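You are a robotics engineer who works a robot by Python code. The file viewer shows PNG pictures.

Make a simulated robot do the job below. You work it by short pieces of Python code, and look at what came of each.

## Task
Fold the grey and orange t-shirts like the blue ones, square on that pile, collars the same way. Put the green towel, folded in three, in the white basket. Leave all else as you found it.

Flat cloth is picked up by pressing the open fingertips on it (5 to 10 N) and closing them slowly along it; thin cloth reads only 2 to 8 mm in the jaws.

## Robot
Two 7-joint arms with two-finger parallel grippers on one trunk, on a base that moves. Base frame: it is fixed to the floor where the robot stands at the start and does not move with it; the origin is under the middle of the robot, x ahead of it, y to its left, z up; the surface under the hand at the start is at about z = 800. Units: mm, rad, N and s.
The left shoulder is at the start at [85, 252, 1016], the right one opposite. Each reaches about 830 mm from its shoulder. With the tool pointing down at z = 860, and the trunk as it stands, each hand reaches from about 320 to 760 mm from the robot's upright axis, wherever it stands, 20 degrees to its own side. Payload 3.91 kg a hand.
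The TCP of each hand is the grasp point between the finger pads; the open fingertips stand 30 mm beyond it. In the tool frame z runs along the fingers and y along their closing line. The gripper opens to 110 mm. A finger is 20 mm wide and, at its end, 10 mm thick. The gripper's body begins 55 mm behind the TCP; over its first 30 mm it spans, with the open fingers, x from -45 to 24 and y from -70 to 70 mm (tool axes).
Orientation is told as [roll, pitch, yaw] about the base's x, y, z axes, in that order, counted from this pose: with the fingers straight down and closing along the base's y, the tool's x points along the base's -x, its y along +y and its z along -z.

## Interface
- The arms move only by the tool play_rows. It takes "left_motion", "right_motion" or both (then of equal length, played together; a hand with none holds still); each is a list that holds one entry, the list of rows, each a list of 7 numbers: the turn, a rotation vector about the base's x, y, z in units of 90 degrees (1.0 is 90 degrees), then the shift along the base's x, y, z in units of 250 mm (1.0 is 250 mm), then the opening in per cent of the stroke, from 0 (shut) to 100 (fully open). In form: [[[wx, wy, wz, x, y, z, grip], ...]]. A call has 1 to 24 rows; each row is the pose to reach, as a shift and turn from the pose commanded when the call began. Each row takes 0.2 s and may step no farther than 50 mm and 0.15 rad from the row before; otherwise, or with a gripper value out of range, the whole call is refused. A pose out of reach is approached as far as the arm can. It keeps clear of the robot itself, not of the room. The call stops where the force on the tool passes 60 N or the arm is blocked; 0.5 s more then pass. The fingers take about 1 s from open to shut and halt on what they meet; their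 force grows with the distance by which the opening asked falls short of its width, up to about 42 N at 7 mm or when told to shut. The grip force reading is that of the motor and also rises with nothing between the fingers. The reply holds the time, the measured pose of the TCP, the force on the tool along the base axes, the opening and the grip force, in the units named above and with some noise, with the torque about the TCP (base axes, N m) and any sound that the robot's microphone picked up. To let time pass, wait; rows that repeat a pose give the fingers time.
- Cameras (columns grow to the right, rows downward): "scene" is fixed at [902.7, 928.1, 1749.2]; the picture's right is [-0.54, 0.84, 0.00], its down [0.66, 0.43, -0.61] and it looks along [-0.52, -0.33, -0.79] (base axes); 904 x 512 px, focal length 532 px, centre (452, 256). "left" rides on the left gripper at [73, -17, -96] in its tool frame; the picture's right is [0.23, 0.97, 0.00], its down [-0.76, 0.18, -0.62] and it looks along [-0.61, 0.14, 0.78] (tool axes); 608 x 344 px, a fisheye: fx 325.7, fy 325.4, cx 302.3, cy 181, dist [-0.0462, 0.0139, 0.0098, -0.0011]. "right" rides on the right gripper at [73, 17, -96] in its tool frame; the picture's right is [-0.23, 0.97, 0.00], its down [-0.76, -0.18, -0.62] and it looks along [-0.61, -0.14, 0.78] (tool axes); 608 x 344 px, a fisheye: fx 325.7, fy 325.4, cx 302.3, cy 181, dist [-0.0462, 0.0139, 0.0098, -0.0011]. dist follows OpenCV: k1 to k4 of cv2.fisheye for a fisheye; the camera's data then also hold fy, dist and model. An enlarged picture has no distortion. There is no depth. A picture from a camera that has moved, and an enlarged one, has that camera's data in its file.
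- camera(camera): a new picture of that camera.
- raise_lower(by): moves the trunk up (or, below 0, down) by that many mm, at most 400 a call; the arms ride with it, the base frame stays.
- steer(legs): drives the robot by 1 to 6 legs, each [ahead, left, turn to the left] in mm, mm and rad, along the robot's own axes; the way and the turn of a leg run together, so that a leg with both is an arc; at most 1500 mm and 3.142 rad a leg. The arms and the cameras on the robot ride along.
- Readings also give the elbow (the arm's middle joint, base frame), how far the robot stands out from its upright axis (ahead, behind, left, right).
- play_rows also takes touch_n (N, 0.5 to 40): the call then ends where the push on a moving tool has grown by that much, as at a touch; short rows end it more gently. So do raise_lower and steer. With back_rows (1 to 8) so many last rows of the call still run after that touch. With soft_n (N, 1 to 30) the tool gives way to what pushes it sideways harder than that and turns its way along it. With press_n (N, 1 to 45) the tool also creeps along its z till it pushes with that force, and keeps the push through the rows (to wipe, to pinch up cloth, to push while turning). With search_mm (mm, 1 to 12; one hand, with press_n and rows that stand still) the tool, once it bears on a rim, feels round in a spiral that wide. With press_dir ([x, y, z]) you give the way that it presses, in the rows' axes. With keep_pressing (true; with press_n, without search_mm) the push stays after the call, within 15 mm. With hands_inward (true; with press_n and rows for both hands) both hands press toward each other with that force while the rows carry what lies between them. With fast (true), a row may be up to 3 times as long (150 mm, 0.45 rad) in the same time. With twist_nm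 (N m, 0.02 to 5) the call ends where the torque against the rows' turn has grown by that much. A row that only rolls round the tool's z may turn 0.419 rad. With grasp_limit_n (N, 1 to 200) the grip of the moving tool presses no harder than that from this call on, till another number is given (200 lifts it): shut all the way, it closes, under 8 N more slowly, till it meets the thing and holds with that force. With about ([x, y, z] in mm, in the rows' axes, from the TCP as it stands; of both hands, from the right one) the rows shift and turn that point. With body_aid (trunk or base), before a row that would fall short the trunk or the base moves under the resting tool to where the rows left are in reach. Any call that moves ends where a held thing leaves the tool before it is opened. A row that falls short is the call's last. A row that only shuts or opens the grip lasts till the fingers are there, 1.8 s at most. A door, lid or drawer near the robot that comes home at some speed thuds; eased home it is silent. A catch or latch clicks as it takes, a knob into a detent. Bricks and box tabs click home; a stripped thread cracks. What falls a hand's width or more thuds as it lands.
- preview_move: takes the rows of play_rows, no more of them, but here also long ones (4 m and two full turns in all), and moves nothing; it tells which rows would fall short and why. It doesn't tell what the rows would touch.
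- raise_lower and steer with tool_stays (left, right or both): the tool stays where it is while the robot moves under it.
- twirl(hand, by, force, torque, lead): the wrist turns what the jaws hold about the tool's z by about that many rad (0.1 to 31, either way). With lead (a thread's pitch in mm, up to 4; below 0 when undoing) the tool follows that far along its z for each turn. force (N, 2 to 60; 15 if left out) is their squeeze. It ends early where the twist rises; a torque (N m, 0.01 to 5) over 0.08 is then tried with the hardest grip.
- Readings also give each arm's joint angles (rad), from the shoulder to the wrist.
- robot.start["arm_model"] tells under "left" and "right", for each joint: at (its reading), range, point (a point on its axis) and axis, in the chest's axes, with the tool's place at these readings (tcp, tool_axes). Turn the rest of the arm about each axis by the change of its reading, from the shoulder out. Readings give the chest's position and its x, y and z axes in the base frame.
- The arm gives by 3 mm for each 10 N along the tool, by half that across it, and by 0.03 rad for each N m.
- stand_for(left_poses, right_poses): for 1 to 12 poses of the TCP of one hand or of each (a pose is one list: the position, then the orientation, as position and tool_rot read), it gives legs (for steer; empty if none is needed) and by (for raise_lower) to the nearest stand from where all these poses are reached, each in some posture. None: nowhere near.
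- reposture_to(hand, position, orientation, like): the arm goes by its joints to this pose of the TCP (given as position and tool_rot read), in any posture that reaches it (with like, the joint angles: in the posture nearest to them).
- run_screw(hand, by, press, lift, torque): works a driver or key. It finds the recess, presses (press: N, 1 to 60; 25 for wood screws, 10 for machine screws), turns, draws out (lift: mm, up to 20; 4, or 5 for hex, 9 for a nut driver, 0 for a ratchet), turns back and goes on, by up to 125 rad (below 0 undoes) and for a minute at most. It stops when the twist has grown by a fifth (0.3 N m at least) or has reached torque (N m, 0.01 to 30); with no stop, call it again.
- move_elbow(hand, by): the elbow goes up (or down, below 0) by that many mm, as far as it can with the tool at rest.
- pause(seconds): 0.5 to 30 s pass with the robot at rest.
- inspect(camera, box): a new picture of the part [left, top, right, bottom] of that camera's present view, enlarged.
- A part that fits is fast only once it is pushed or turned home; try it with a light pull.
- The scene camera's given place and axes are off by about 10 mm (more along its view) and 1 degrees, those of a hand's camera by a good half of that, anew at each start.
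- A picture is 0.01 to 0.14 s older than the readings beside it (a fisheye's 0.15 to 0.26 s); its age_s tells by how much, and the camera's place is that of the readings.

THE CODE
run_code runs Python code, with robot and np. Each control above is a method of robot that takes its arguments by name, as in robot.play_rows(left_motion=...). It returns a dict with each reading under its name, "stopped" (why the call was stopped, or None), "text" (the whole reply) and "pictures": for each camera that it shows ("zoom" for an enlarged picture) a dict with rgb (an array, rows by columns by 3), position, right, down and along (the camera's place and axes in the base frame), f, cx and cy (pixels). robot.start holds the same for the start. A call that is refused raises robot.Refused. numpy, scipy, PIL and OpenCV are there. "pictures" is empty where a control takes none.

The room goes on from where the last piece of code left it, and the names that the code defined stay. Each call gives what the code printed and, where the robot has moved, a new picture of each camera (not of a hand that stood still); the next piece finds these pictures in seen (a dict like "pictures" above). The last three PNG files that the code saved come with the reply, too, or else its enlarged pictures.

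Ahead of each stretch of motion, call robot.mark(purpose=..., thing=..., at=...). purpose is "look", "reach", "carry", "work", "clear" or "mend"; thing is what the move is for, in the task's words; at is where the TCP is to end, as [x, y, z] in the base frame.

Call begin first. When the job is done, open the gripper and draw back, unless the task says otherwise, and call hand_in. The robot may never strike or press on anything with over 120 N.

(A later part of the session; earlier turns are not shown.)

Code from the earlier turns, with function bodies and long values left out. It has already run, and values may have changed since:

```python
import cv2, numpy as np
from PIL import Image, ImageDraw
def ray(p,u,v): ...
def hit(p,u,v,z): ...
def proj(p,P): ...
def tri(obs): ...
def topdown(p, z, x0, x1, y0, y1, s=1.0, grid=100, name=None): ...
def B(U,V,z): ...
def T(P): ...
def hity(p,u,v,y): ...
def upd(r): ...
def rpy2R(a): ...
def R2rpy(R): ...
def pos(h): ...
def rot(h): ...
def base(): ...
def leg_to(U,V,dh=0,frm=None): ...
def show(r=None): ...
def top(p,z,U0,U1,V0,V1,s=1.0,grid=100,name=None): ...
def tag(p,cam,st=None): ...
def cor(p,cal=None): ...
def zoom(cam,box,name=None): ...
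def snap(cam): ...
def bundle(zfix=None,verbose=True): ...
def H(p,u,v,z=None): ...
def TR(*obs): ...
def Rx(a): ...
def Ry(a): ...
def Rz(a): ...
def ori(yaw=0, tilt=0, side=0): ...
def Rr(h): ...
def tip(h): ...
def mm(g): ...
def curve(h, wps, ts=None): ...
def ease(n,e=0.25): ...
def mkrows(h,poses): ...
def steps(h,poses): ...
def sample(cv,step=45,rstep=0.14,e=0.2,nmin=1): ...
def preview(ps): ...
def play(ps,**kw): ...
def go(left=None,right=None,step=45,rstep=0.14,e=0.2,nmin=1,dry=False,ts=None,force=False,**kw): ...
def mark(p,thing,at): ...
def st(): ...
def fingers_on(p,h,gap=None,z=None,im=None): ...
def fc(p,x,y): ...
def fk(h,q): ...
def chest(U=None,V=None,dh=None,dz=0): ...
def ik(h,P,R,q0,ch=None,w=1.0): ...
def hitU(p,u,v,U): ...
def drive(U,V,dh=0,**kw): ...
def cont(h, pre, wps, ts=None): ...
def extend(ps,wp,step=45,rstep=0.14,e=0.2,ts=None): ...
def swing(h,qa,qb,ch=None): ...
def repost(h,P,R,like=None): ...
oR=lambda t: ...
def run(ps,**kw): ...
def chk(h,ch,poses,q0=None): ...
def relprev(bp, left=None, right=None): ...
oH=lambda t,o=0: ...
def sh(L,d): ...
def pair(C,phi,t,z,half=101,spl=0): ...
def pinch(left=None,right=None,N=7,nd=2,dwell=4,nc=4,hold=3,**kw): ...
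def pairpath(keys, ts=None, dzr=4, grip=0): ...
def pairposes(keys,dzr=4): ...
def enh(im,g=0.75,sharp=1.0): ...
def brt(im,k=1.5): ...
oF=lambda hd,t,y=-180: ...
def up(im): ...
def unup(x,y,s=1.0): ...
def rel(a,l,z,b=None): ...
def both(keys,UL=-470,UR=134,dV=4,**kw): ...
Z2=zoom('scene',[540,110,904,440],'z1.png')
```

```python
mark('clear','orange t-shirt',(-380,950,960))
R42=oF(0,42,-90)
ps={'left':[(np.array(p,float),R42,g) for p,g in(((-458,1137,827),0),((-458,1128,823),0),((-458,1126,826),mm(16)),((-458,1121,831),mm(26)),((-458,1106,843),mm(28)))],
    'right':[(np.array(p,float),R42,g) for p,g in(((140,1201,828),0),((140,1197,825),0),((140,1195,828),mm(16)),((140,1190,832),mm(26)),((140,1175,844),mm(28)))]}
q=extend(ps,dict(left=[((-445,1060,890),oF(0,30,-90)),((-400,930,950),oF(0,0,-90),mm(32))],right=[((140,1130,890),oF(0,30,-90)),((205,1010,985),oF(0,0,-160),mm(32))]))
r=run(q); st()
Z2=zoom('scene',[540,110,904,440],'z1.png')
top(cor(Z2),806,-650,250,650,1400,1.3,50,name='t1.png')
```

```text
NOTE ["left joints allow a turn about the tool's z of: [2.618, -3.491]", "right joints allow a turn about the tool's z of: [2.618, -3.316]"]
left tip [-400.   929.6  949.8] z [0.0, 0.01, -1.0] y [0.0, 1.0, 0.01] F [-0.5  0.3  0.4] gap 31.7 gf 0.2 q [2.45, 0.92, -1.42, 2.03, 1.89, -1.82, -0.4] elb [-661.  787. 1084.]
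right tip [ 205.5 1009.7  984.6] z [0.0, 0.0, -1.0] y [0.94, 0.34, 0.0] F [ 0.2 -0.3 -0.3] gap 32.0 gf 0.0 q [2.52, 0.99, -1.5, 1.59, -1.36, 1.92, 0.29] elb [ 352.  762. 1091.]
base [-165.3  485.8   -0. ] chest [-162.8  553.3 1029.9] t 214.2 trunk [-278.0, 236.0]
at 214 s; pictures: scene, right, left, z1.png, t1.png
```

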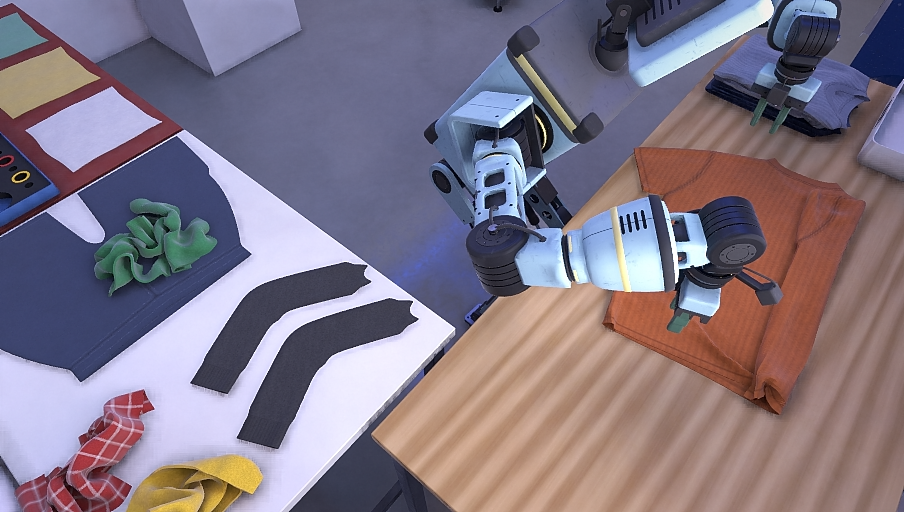

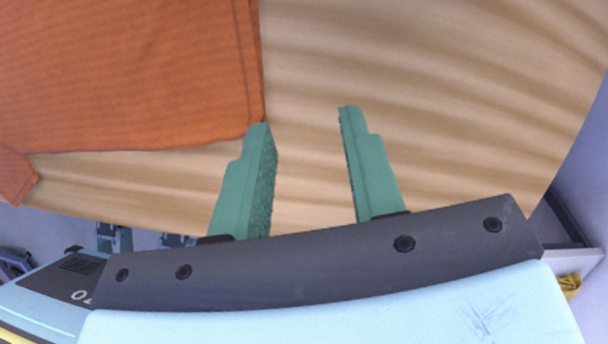

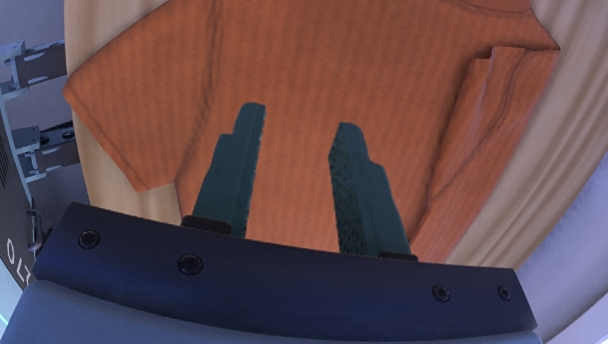

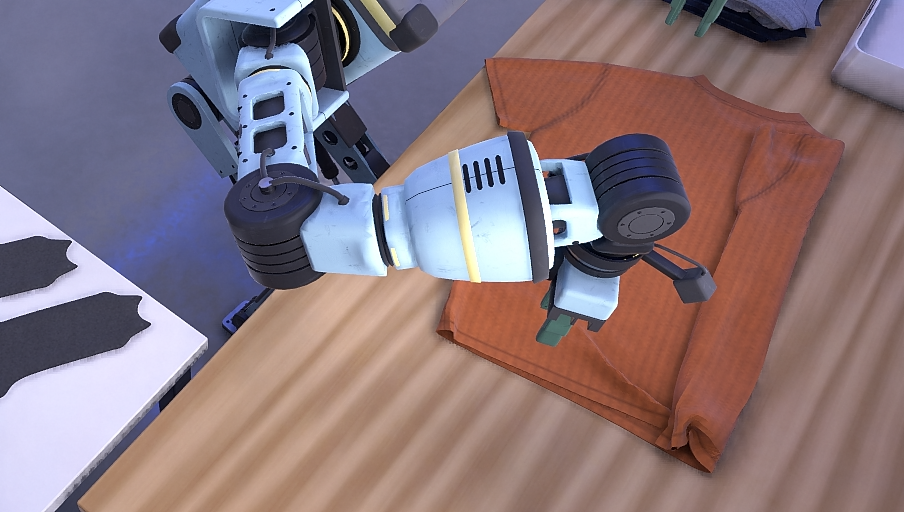

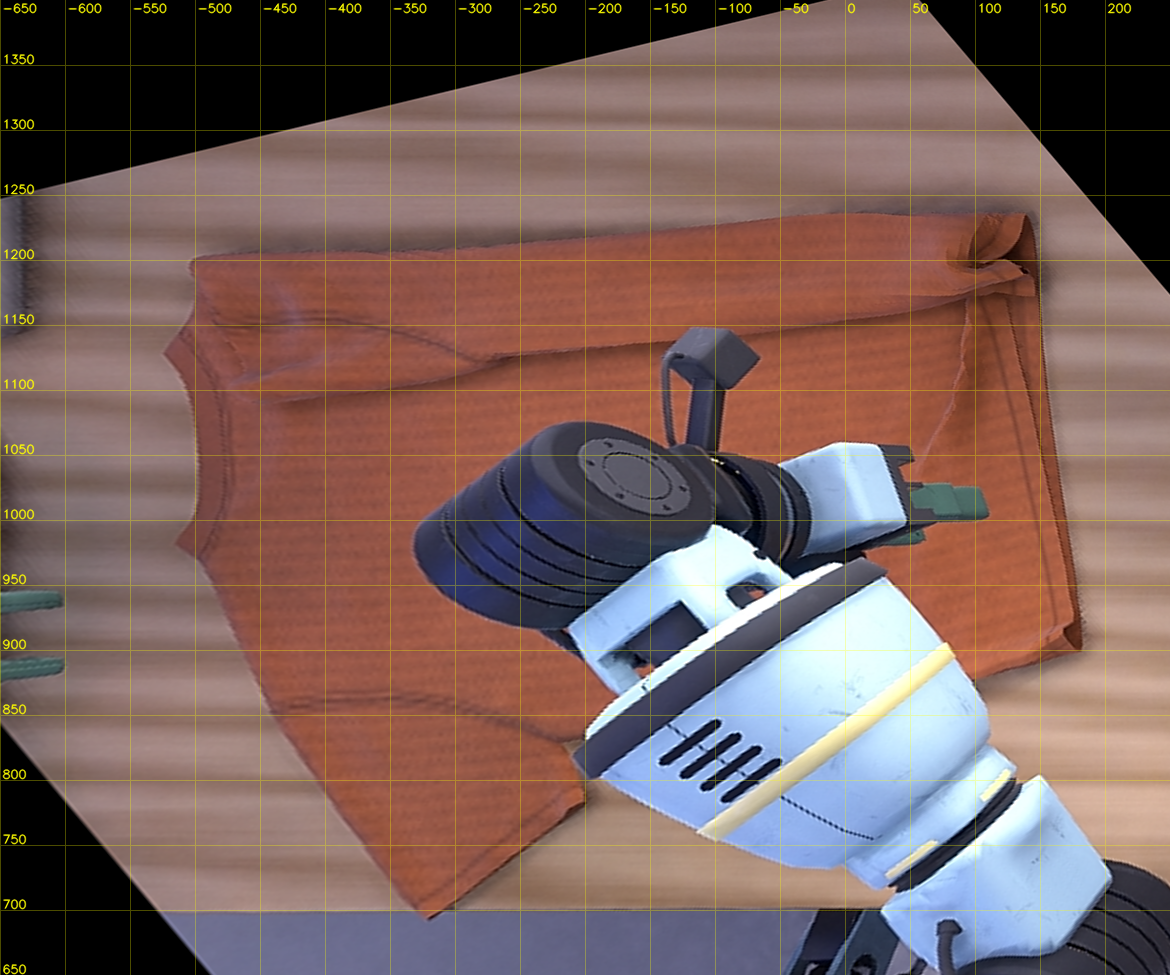

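```python
Za=zoom('scene',[690,330,820,430]); Image.fromarray(brt(Za['rgb'],1.2)).save('z1.png')
Zb_=zoom('scene',[590,285,690,360]); ZR=zoom('right',[180,60,290,170])
Image.fromarray(np.hstack([brt(Zb_['rgb'],1.2)[:,100:708],brt(ZR['rgb'],1.2)[48:560]])).save('z2.png')
R20=snap('right'); L20=snap('left')
Image.fromarray(np.hstack([top(cor(L20),803,-600,-100,650,1300,1.2,50),top(cor(R20),805,-300,250,650,1300,1.2,50)])).save('t1.png')
```

```text
at 214 s; pictures: z1.png, z2.png, t1.png
```

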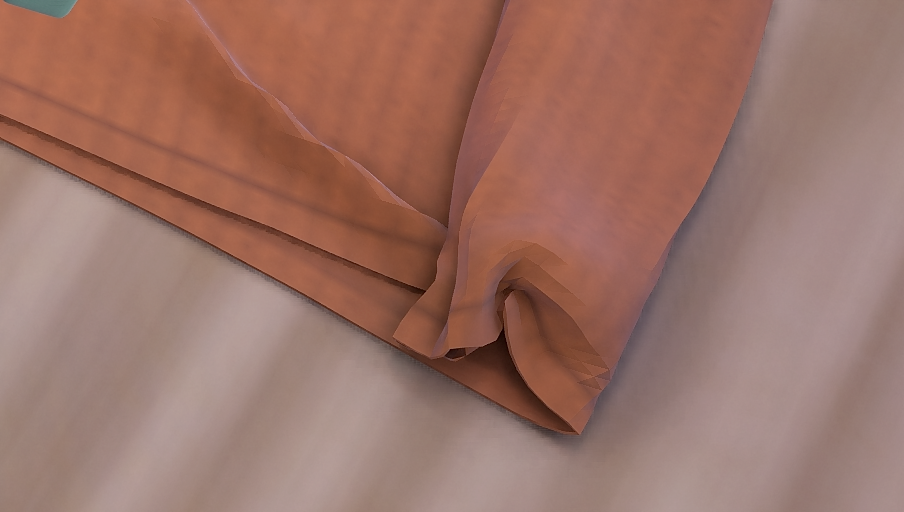

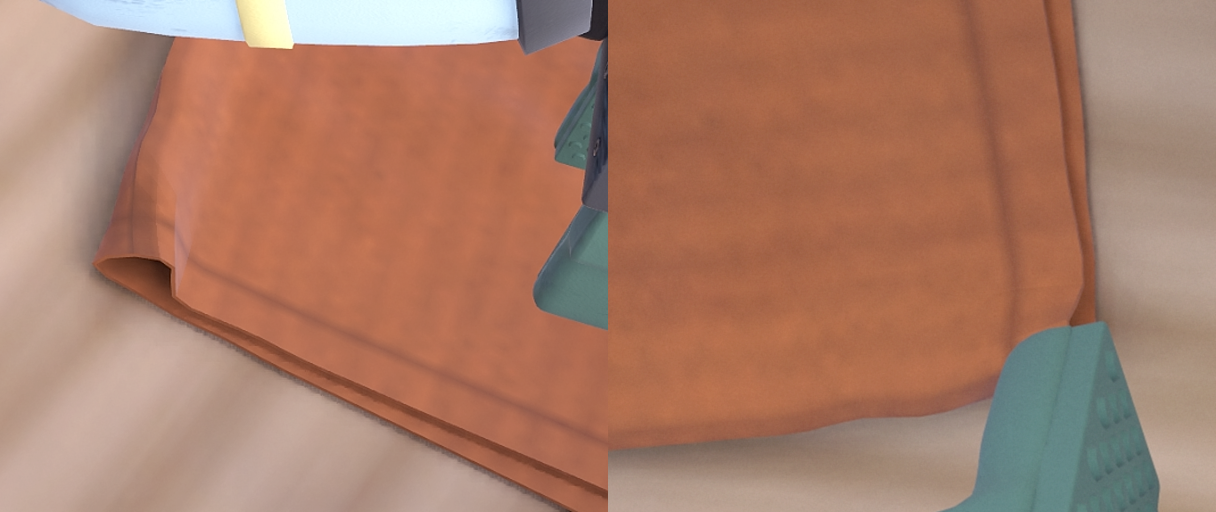

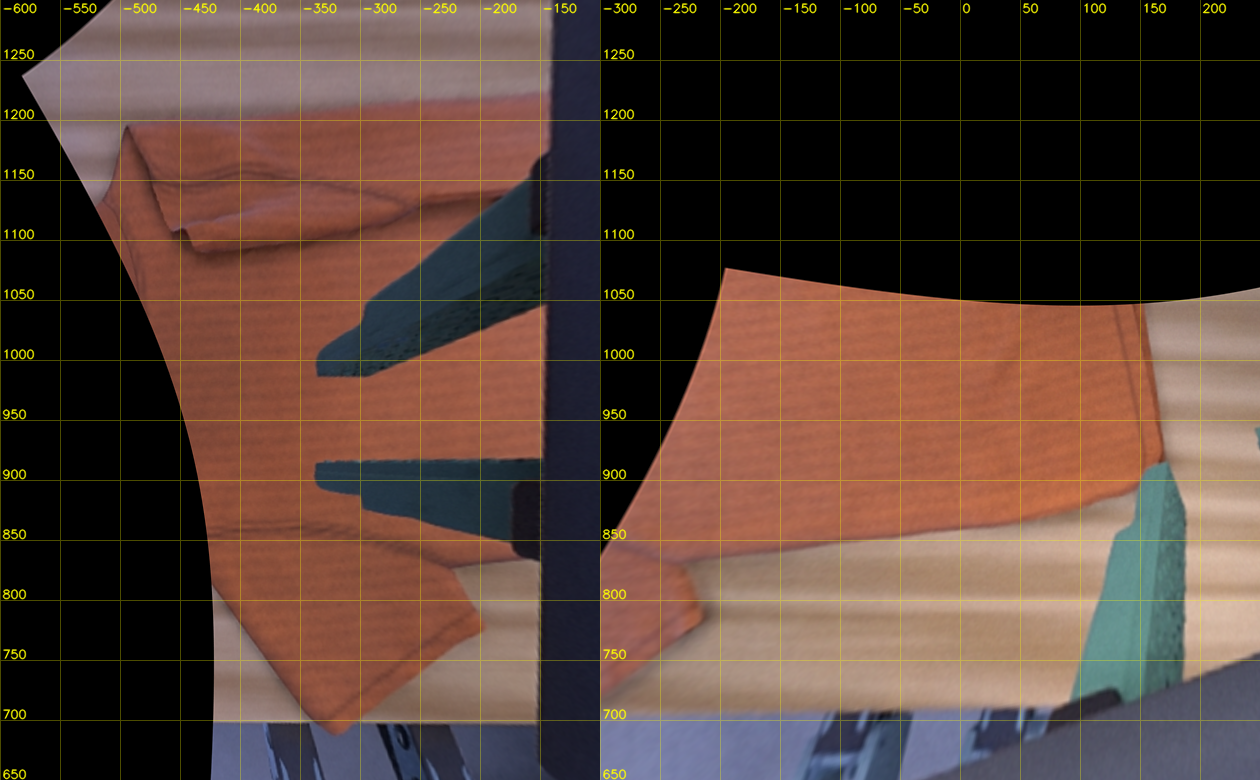

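```python
mark('reach','orange t-shirt',(-322,730,850))
r=drive(-95,385,0)
r=go(left=[((-322,740,870),ori(-98,0),mm(32)),((-321,731,822),ori(-100,0),mm(32))],right=[((160,922,880),ori(-95,0),mm(32)),((150,922,830),ori(-80,0),mm(32))])
st()
ZL=zoom('left',[200,20,400,220]); ZR=zoom('right',[210,40,410,240])
Image.fromarray(np.hstack([fingers_on(ZL,'left',z=801),fingers_on(ZR,'right',z=806)])).save('z1.png')
```

```text
NOTE ["left joints allow a turn about the tool's z of: [2.618, -3.316]", "right joints allow a turn about the tool's z of: [3.84, -2.094]"]
left tip [-320.6  731.   822. ] z [0.0, -0.0, -1.0] y [0.17, 0.99, 0.0] F [-0.6  0.   0.5] gap 31.7 gf 0.0 q [2.22, 1.06, -1.52, 2.48, 1.65, -1.61, -0.32] elb [-620.  657. 1028.]
right tip [149.6 922.8 829.8] z [0.01, -0.0, -1.0] y [-0.17, 0.98, -0.0] F [ 0.5 -0.2  0.1] gap 32.0 gf 0.0 q [2.22, 0.81, -1.53, 1.75, -1.53, 1.64, -0.8] elb [ 380.  720. 1030.]
base [-94.7 385.4  -0.2] chest [ -92.3  452.2 1029.9] t 219.4 trunk [-278.0, 236.0]
at 219 s; pictures: scene, right, left, z1.png
```

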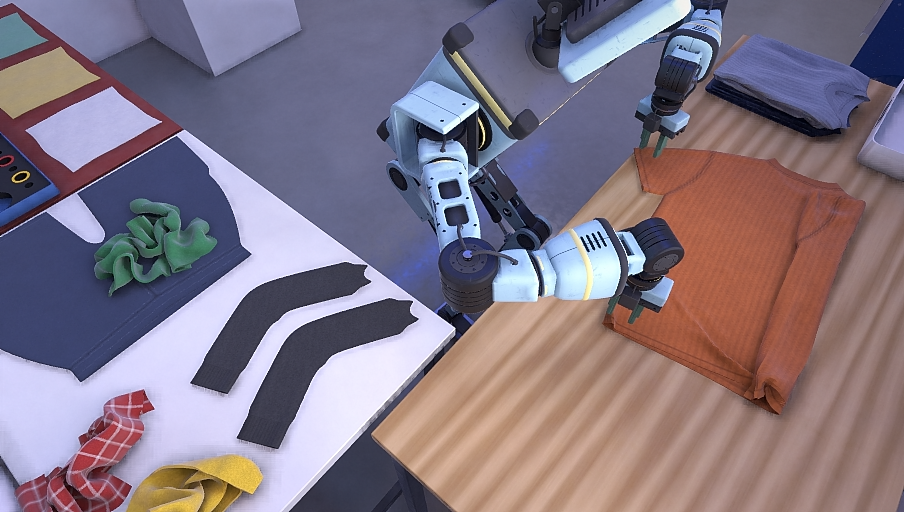

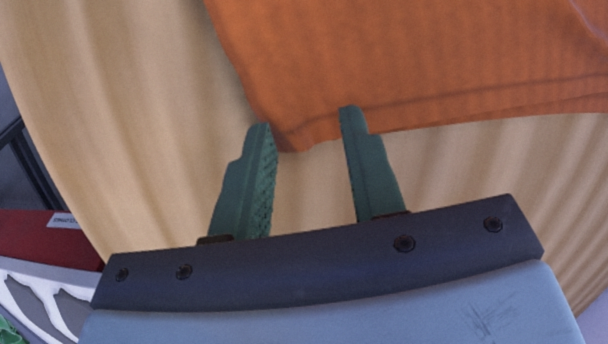

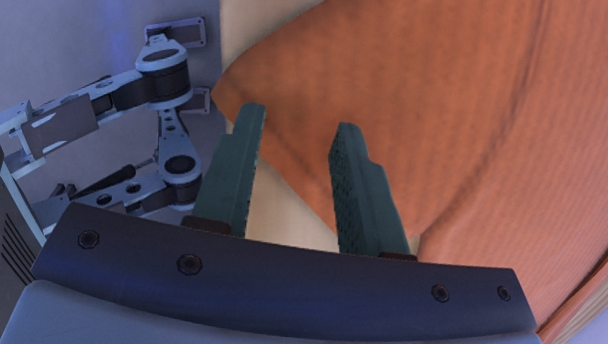

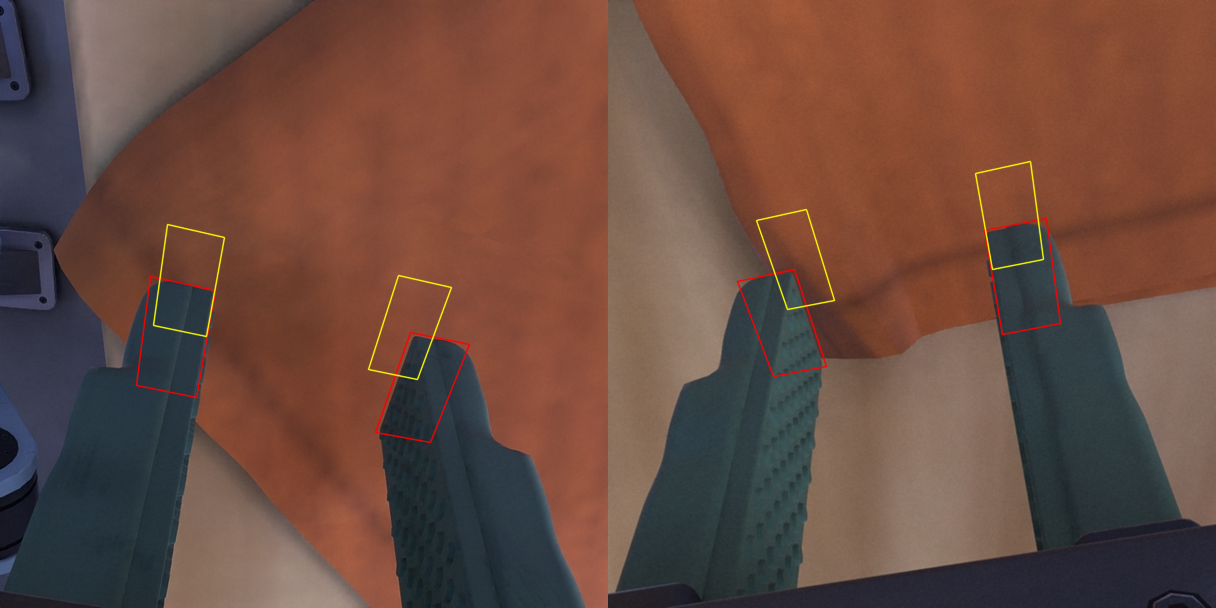

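```python
mark('work','orange t-shirt',(-320,742,830))
r=pinch(left=dict(at=(-321,730,806),shift=(2,13),last=16),right=dict(at=(151,924,811),shift=(-2,13),last=16),nc=3,dwell=4,hold=2)
st()
ZL=zoom('left',[200,20,400,220]); ZR=zoom('right',[210,40,410,240])
Image.fromarray(np.hstack([ZL['rgb'],ZR['rgb']])).save('z1.png')
```

```text
NOTE ["left joints allow a turn about the tool's z of: [2.618, -3.316]", "right joints allow a turn about the tool's z of: [3.84, -2.094]"]
left tip [-319.6  741.1  801.1] z [0.0, -0.0, -1.0] y [0.17, 0.98, -0.0] F [-1.1 -2.5  9.8] gap 1.8 gf 42.3 q [2.16, 1.05, -1.55, 2.45, 1.58, -1.58, -0.35] elb [-617.  661. 1017.]
right tip [149.4 936.6 805. ] z [0.0, 0.0, -1.0] y [-0.17, 0.99, 0.0] F [ 0.5 -2.1  5.6] gap 2.2 gf 42.0 q [2.17, 0.78, -1.54, 1.69, -1.57, 1.6, -0.83] elb [ 373.  725. 1017.]
base [-94.7 385.4  -0.2] chest [ -92.4  451.1 1029.8] t 222.0 trunk [-278.0, 236.0]
at 222 s; pictures: scene, right, left, z1.png
```

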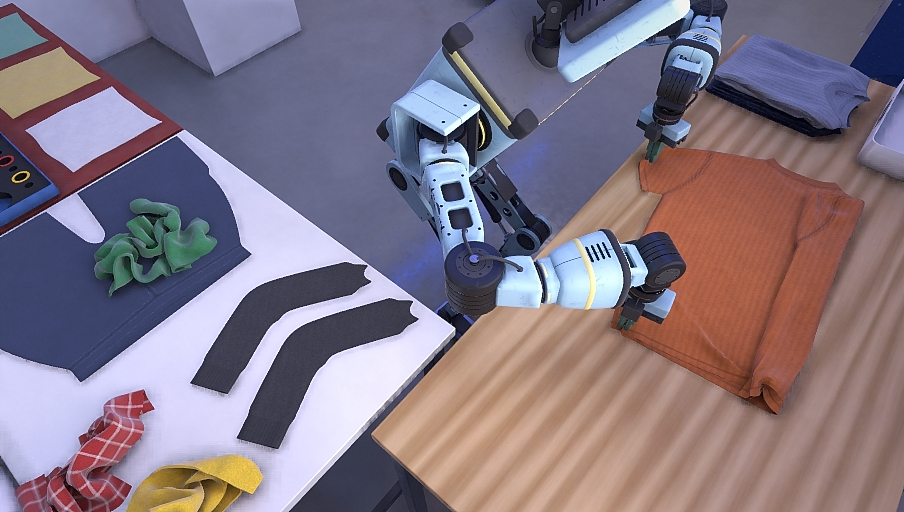

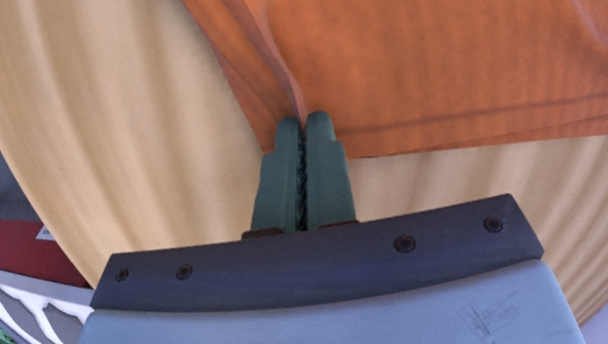

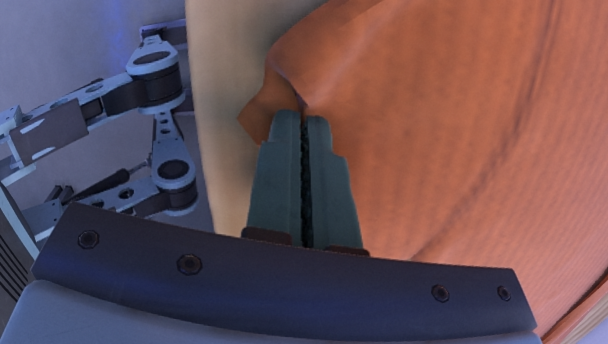

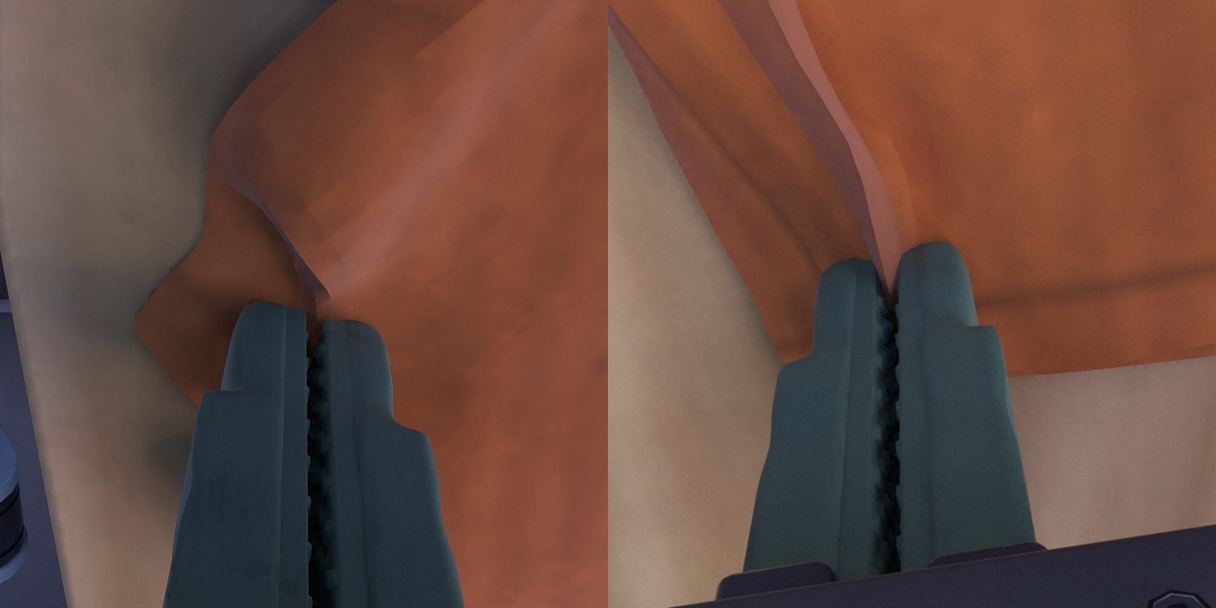

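```python
oL=lambda t,y=-100: Rx(t)@ori(y,0)
r=go(left=[((-323,795,872),oL(-3)),((-328,860,935),oL(-6)),((-332,920,972),oL(-8))],
     right=[((148,948,828),oL(-3,-81)),((147,962,846),oL(-6,-82)),((146,978,858),oL(-9,-83))],ts=[0,1,2,2.8],step=32)
st()
Z2=zoom('scene',[560,80,860,400],'z1.png')
ZL=zoom('left',[100,0,420,230]); ZR=zoom('right',[160,0,460,240])
Image.fromarray(np.hstack([brt(ZL['rgb'],1.2),brt(ZR['rgb'],1.2)])).save('z2.png')
```

```text
NOTE ["left joints allow a turn about the tool's z of: [2.094, -4.014]", "right joints allow a turn about the tool's z of: [4.014, -1.92]"]
left tip [-331.9  921.5  969.4] z [-0.01, -0.13, -0.99] y [0.18, 0.98, -0.13] F [-0.2  0.1  0.3] gap 1.8 gf 41.4 q [2.54, 0.69, -1.61, 1.49, 1.94, -1.88, -0.89] elb [-531.  728. 1115.]
right tip [145.9 978.1 854.4] z [-0.0, -0.15, -0.99] y [-0.13, 0.98, -0.15] F [ 0.4 -0.7 -0.4] gap 2.2 gf 41.9 q [2.24, 0.59, -1.51, 1.3, -1.44, 1.79, -0.98] elb [ 321.  760. 1039.]
base [-94.7 385.4  -0.2] chest [ -92.5  452.1 1029.7] t 224.8 trunk [-278.0, 236.0]
at 225 s; pictures: scene, right, left, z1.png, z2.png
```

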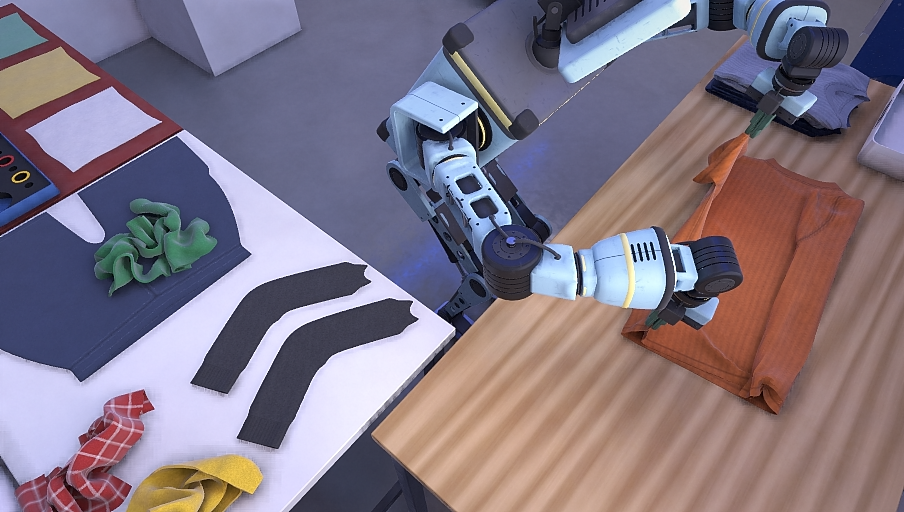

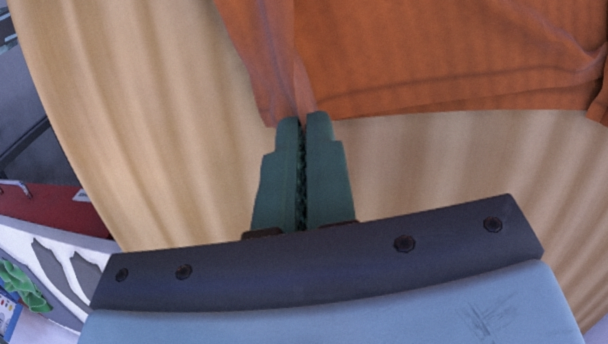

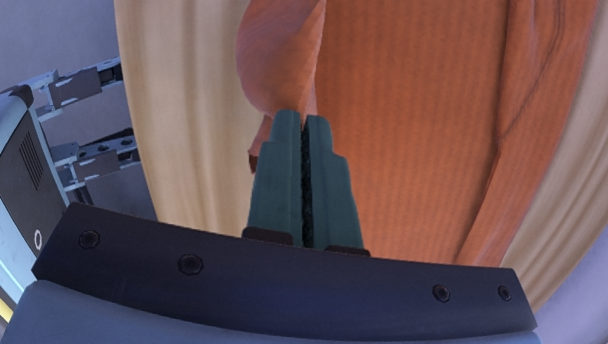

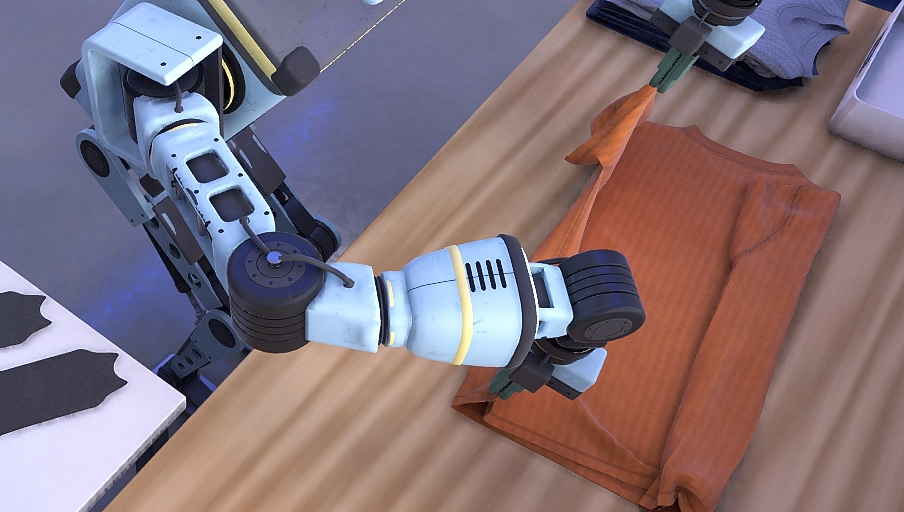

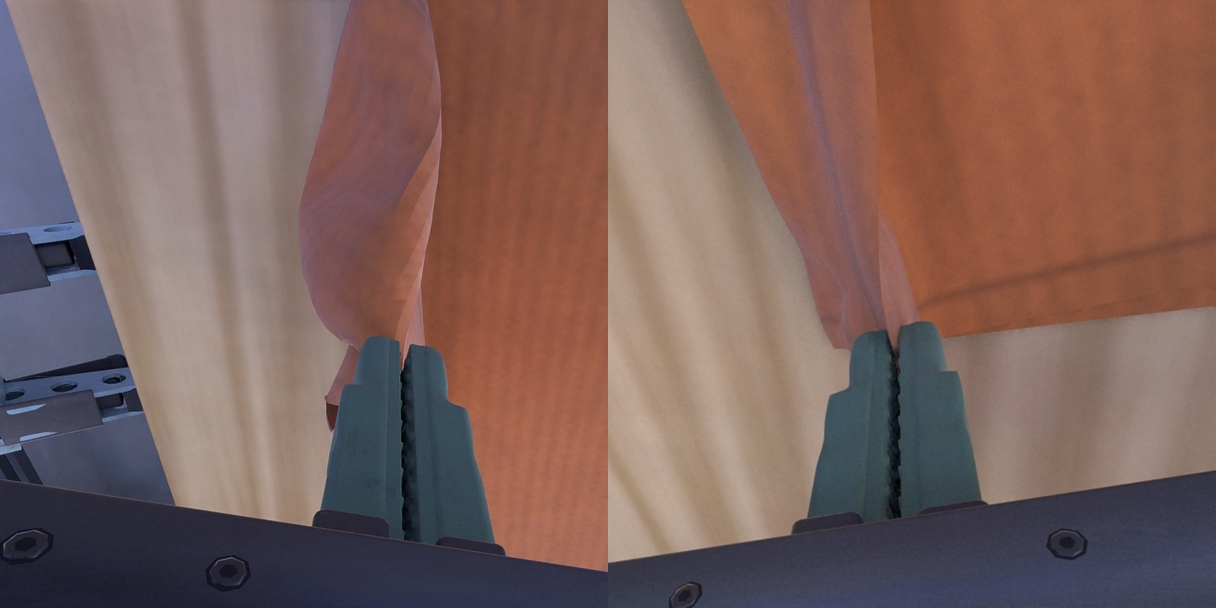

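```python
r=drive(30,588,0,tool_stays='both')
r=go(left=[((-336,965,962),oL(-13,-98)),((-341,1040,905),oL(-24,-95)),((-345,1102,828),oL(-33,-92))],
     right=[((145,998,856),oL(-15,-84)),((143,1026,842),oL(-26,-85)),((141,1046,822),oL(-36,-86))],ts=[0,0.6,1.8,3],step=30)
st()
Z2=zoom('scene',[600,110,904,440],'z1.png')
top(cor(Z2),806,-650,250,850,1400,1.3,50,name='t1.png')
```

```text
NOTE ["left joints allow a turn about the tool's z of: [1.745, -4.363]", "right joints allow a turn about the tool's z of: [4.014, -2.443]"]
left tip [-345.1 1102.5  827.7] z [-0.0, -0.54, -0.84] y [0.03, 0.84, -0.54] F [-0.6 -0.3  0.5] gap 1.8 gf 42.3 q [2.39, 0.75, -1.99, 1.18, 2.03, -1.92, -1.22] elb [-427.  929. 1062.]
right tip [ 140.  1045.9  822. ] z [0.0, -0.59, -0.81] y [-0.07, 0.81, -0.58] F [ 0.8 -0.3 -0.7] gap 2.2 gf 41.2 q [2.2, 0.4, -1.67, 1.42, -0.99, 1.81, -0.58] elb [ 385.  990. 1025.]
base [ 30.7 588.5   0.1] chest [  32.9  654.2 1030.9] t 233.9 trunk [-278.0, 236.0]
at 234 s; pictures: scene, right, left, z1.png, t1.png
```

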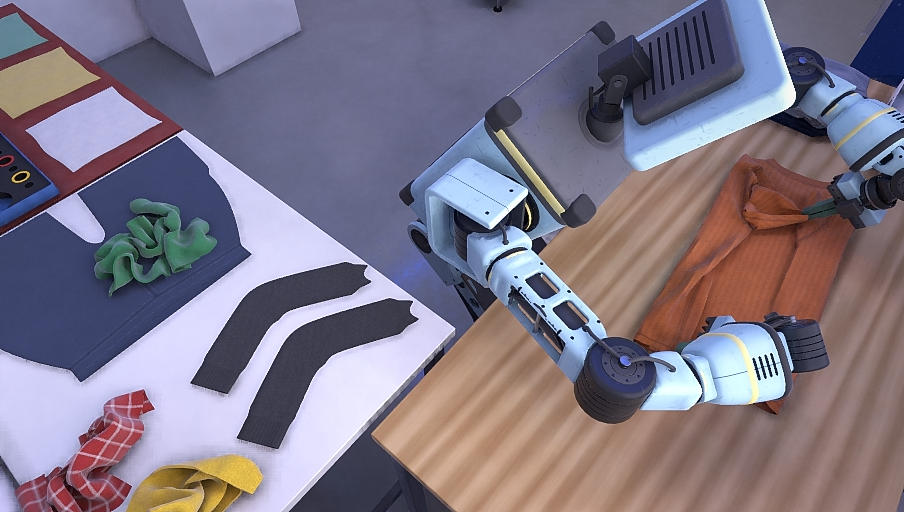

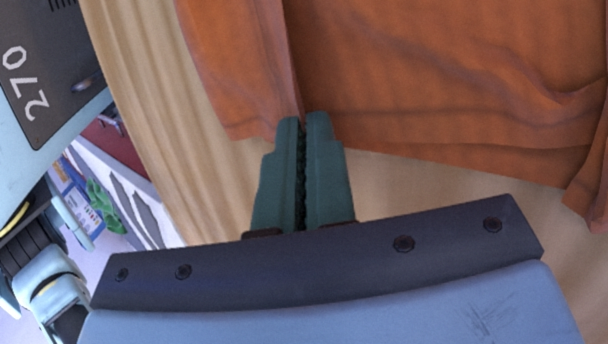

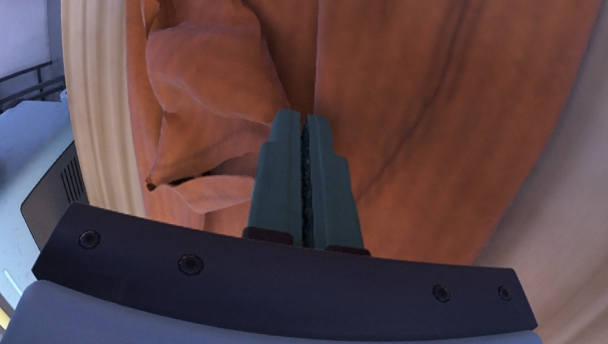

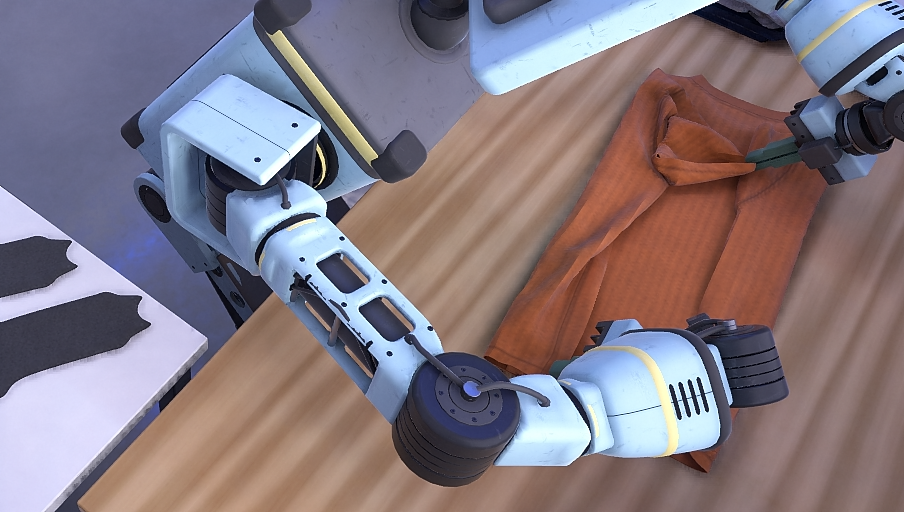

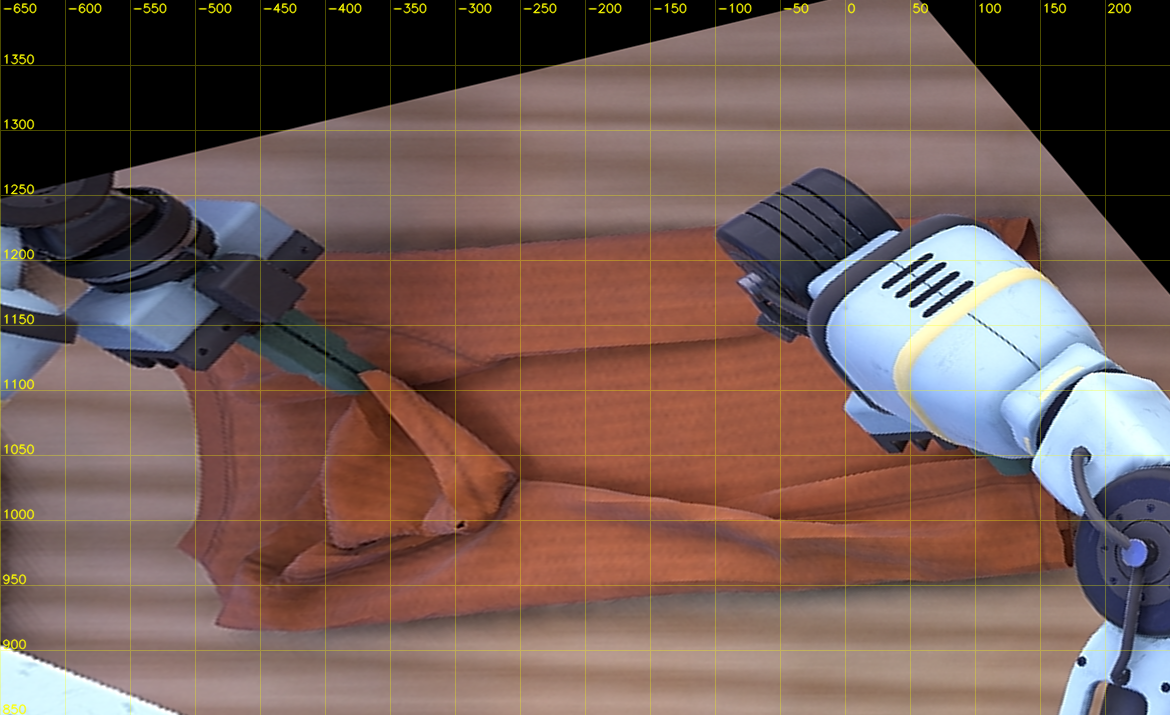

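```python
Za=zoom('scene',[720,145,840,245]); Image.fromarray(enh(brt(Za['rgb'],1.2))).save('z1.png')
ZL=zoom('left',[100,0,340,240]); Image.fromarray(enh(brt(ZL['rgb'],1.2))).save('z2.png')
```

```text
at 235 s; pictures: z1.png, z2.png
```

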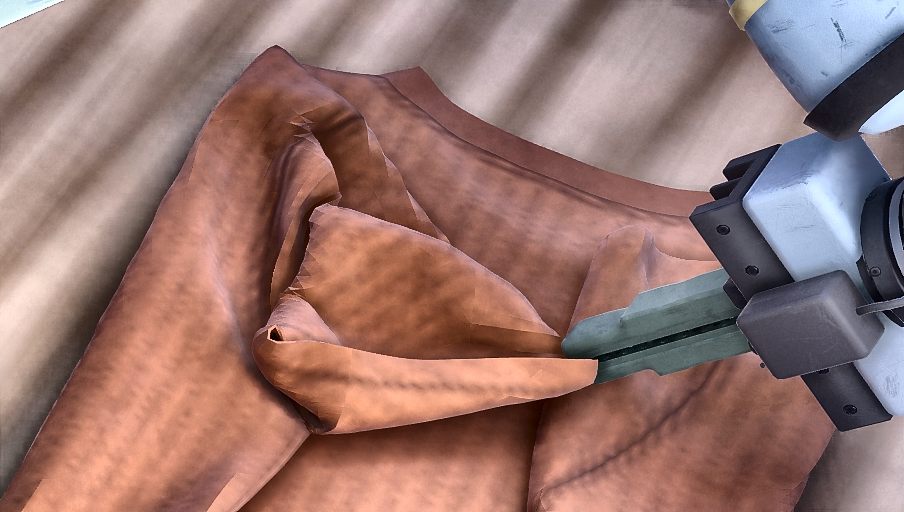

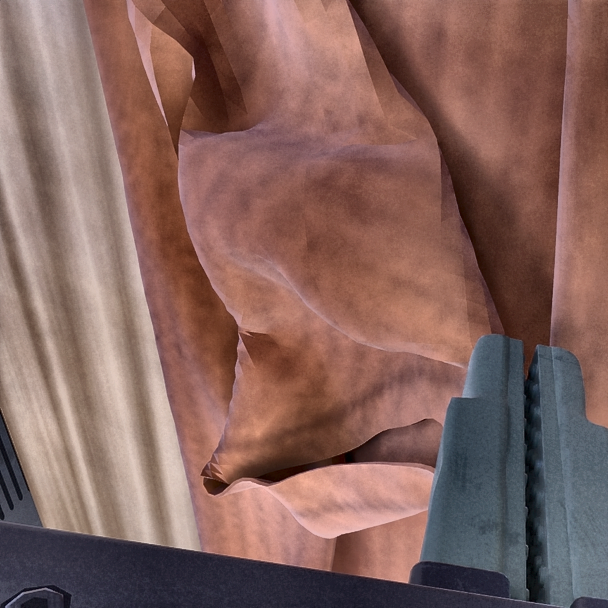

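```python
print(st())
S=snap('scene'); Lc=snap('left'); Rc=snap('right')
from PIL import Image
Image.fromarray(S['rgb']).save('/tmp/s.png'); Image.fromarray(Lc['rgb']).save('/tmp/l.png'); Image.fromarray(Rc['rgb']).save('/tmp/r.png')
```

```text
left tip [-345.1 1102.5  827.7] z [-0.0, -0.54, -0.84] y [0.03, 0.84, -0.54] F [-0.6 -0.3  0.5] gap 1.8 gf 42.3 q [2.39, 0.75, -1.99, 1.18, 2.03, -1.92, -1.22] elb [-427.  929. 1062.]
right tip [ 140.  1045.9  822. ] z [0.0, -0.59, -0.81] y [-0.07, 0.81, -0.58] F [ 0.8 -0.3 -0.7] gap 2.2 gf 41.2 q [2.2, 0.4, -1.67, 1.42, -0.99, 1.81, -0.58] elb [ 385.  990. 1025.]
base [ 30.7 588.5   0.1] chest [  32.9  654.2 1030.9] t 233.9 trunk [-278.0, 236.0]
None
at 235 s; pictures: s.png, l.png, r.png
```

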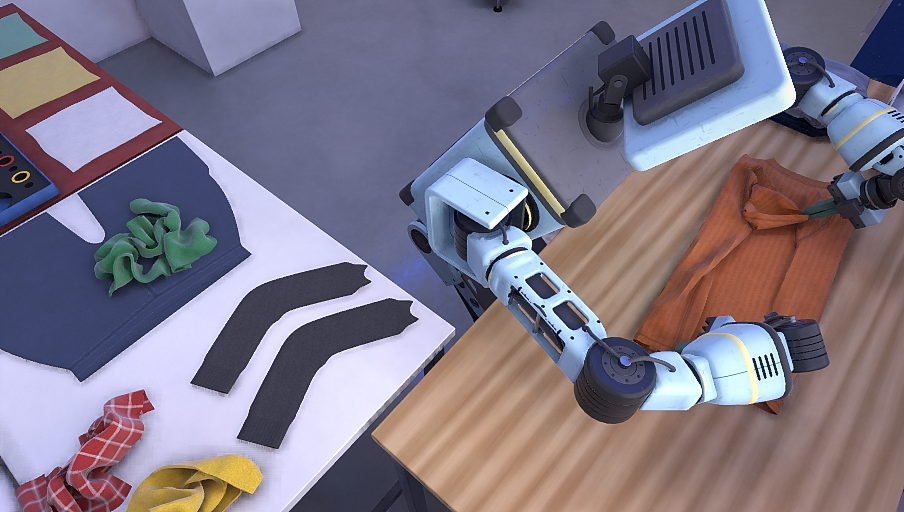

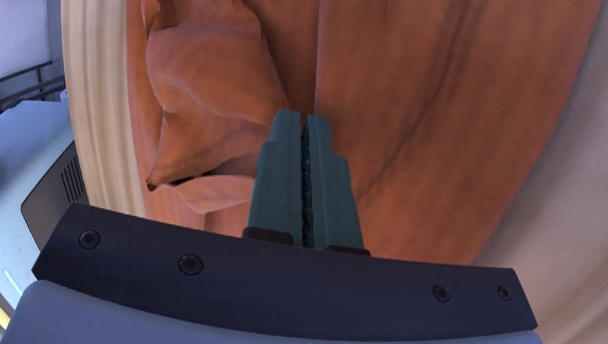

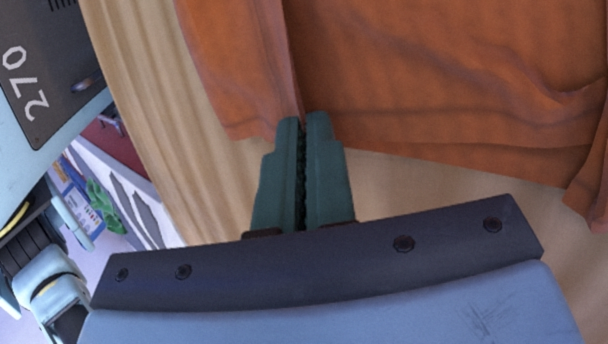

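```python
Z=zoom('scene',[680,130,880,260],'/tmp/z1.png')
Z2=zoom('scene',[600,130,904,440],'/tmp/z2.png')
im=top(cor(Z2),803,-600,250,850,1300,1.3,50,'/tmp/t.png')
```

```text
at 235 s; pictures: z1.png, z2.png, t.png
```

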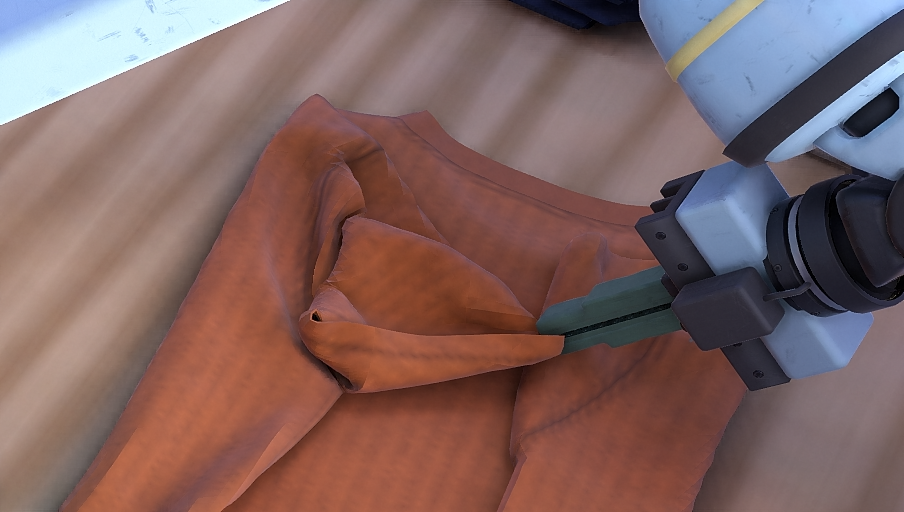

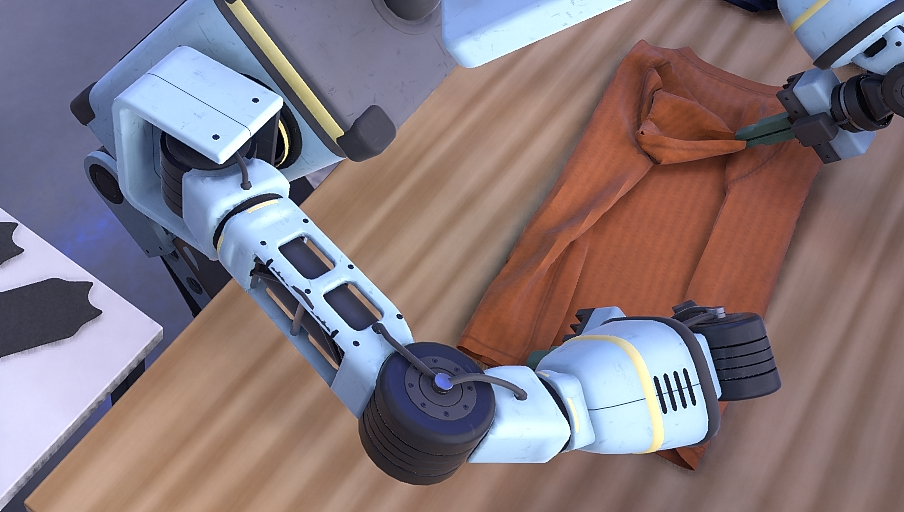

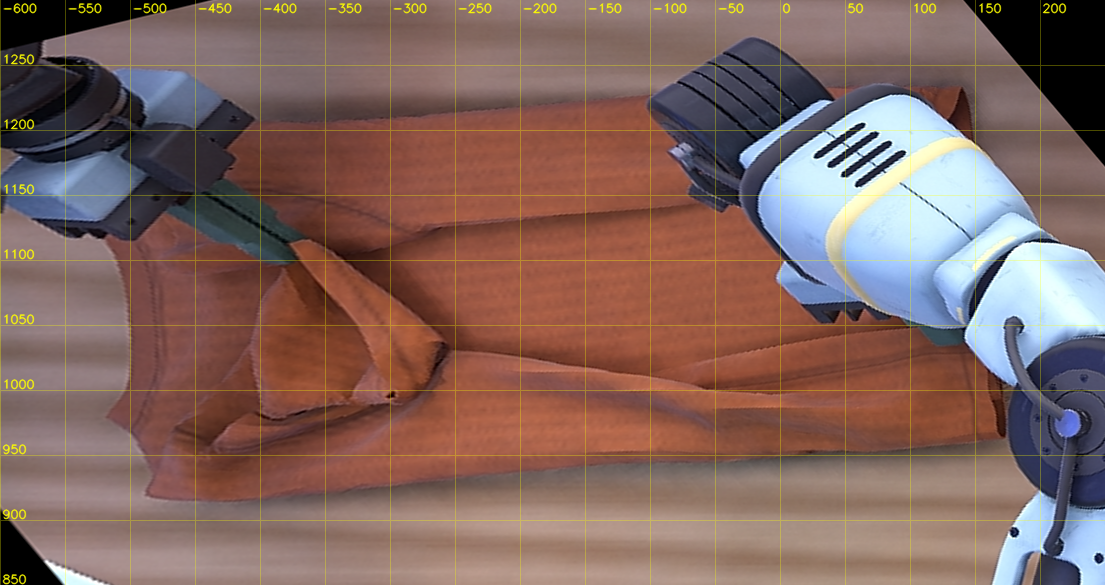

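```python
mark('work','orange t-shirt',(-352,1122,824))
go(left=[((-352,1122,824),oL(-33,-92))],right=[((141,1047,816),oL(-33,-86))],nmin=3,step=12)
mark('clear','orange t-shirt',(-360,1150,900))
ps={'left':[((-352,1123,826),oL(-33,-92),mm(18)),((-352,1132,833),oL(-32,-92),mm(22)),((-353,1148,852),oL(-29,-92),mm(24))],
    'right':[((141,1048,818),oL(-33,-86),mm(18)),((141,1057,825),oL(-32,-86),mm(22)),((141,1073,844),oL(-29,-86),mm(24))]}
ps={h:[(np.array(p,float),R,g) for p,R,g in v] for h,v in ps.items()}
ps=extend(ps,dict(left=[((-350,1120,920),oL(-10,-100),mm(30))],right=[((190,1080,930),oL(-10,-90),mm(30))]))
run(ps); print(st())
Z=zoom('scene',[680,130,880,260],'/tmp/z1.png')
Z2=zoom('scene',[600,130,904,440],'/tmp/z2.png')
im=top(cor(Z2),803,-600,250,850,1300,1.3,50,'/tmp/t.png')
```

```text
NOTE ["left joints allow a turn about the tool's z of: [1.745, -4.363]", "right joints allow a turn about the tool's z of: [4.014, -2.443]"]
NOTE ["left joints allow a turn about the tool's z of: [1.745, -4.363]", "right joints allow a turn about the tool's z of: [3.665, -2.618]"]
left tip [-350.9 1120.1  919.8] z [0.0, -0.17, -0.98] y [0.17, 0.97, -0.17] F [-0.3  0.1  0.4] gap 29.5 gf 0.0 q [2.62, 0.93, -1.89, 1.45, 1.91, -1.8, -1.24] elb [-469.  875. 1106.]
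right tip [ 190.5 1079.9  929.8] z [-0.0, -0.17, -0.98] y [0.01, 0.98, -0.17] F [ 0.5 -0.3 -0.4] gap 30.6 gf 0.0 q [2.47, 0.6, -1.6, 1.67, -1.15, 1.76, -0.45] elb [ 447.  951. 1103.]
base [ 30.7 588.5   0.1] chest [  32.6  654.3 1030.3] t 238.9 trunk [-278.0, 236.0]
None
at 239 s; pictures: scene, right, left, z1.png, z2.png, t.png
```

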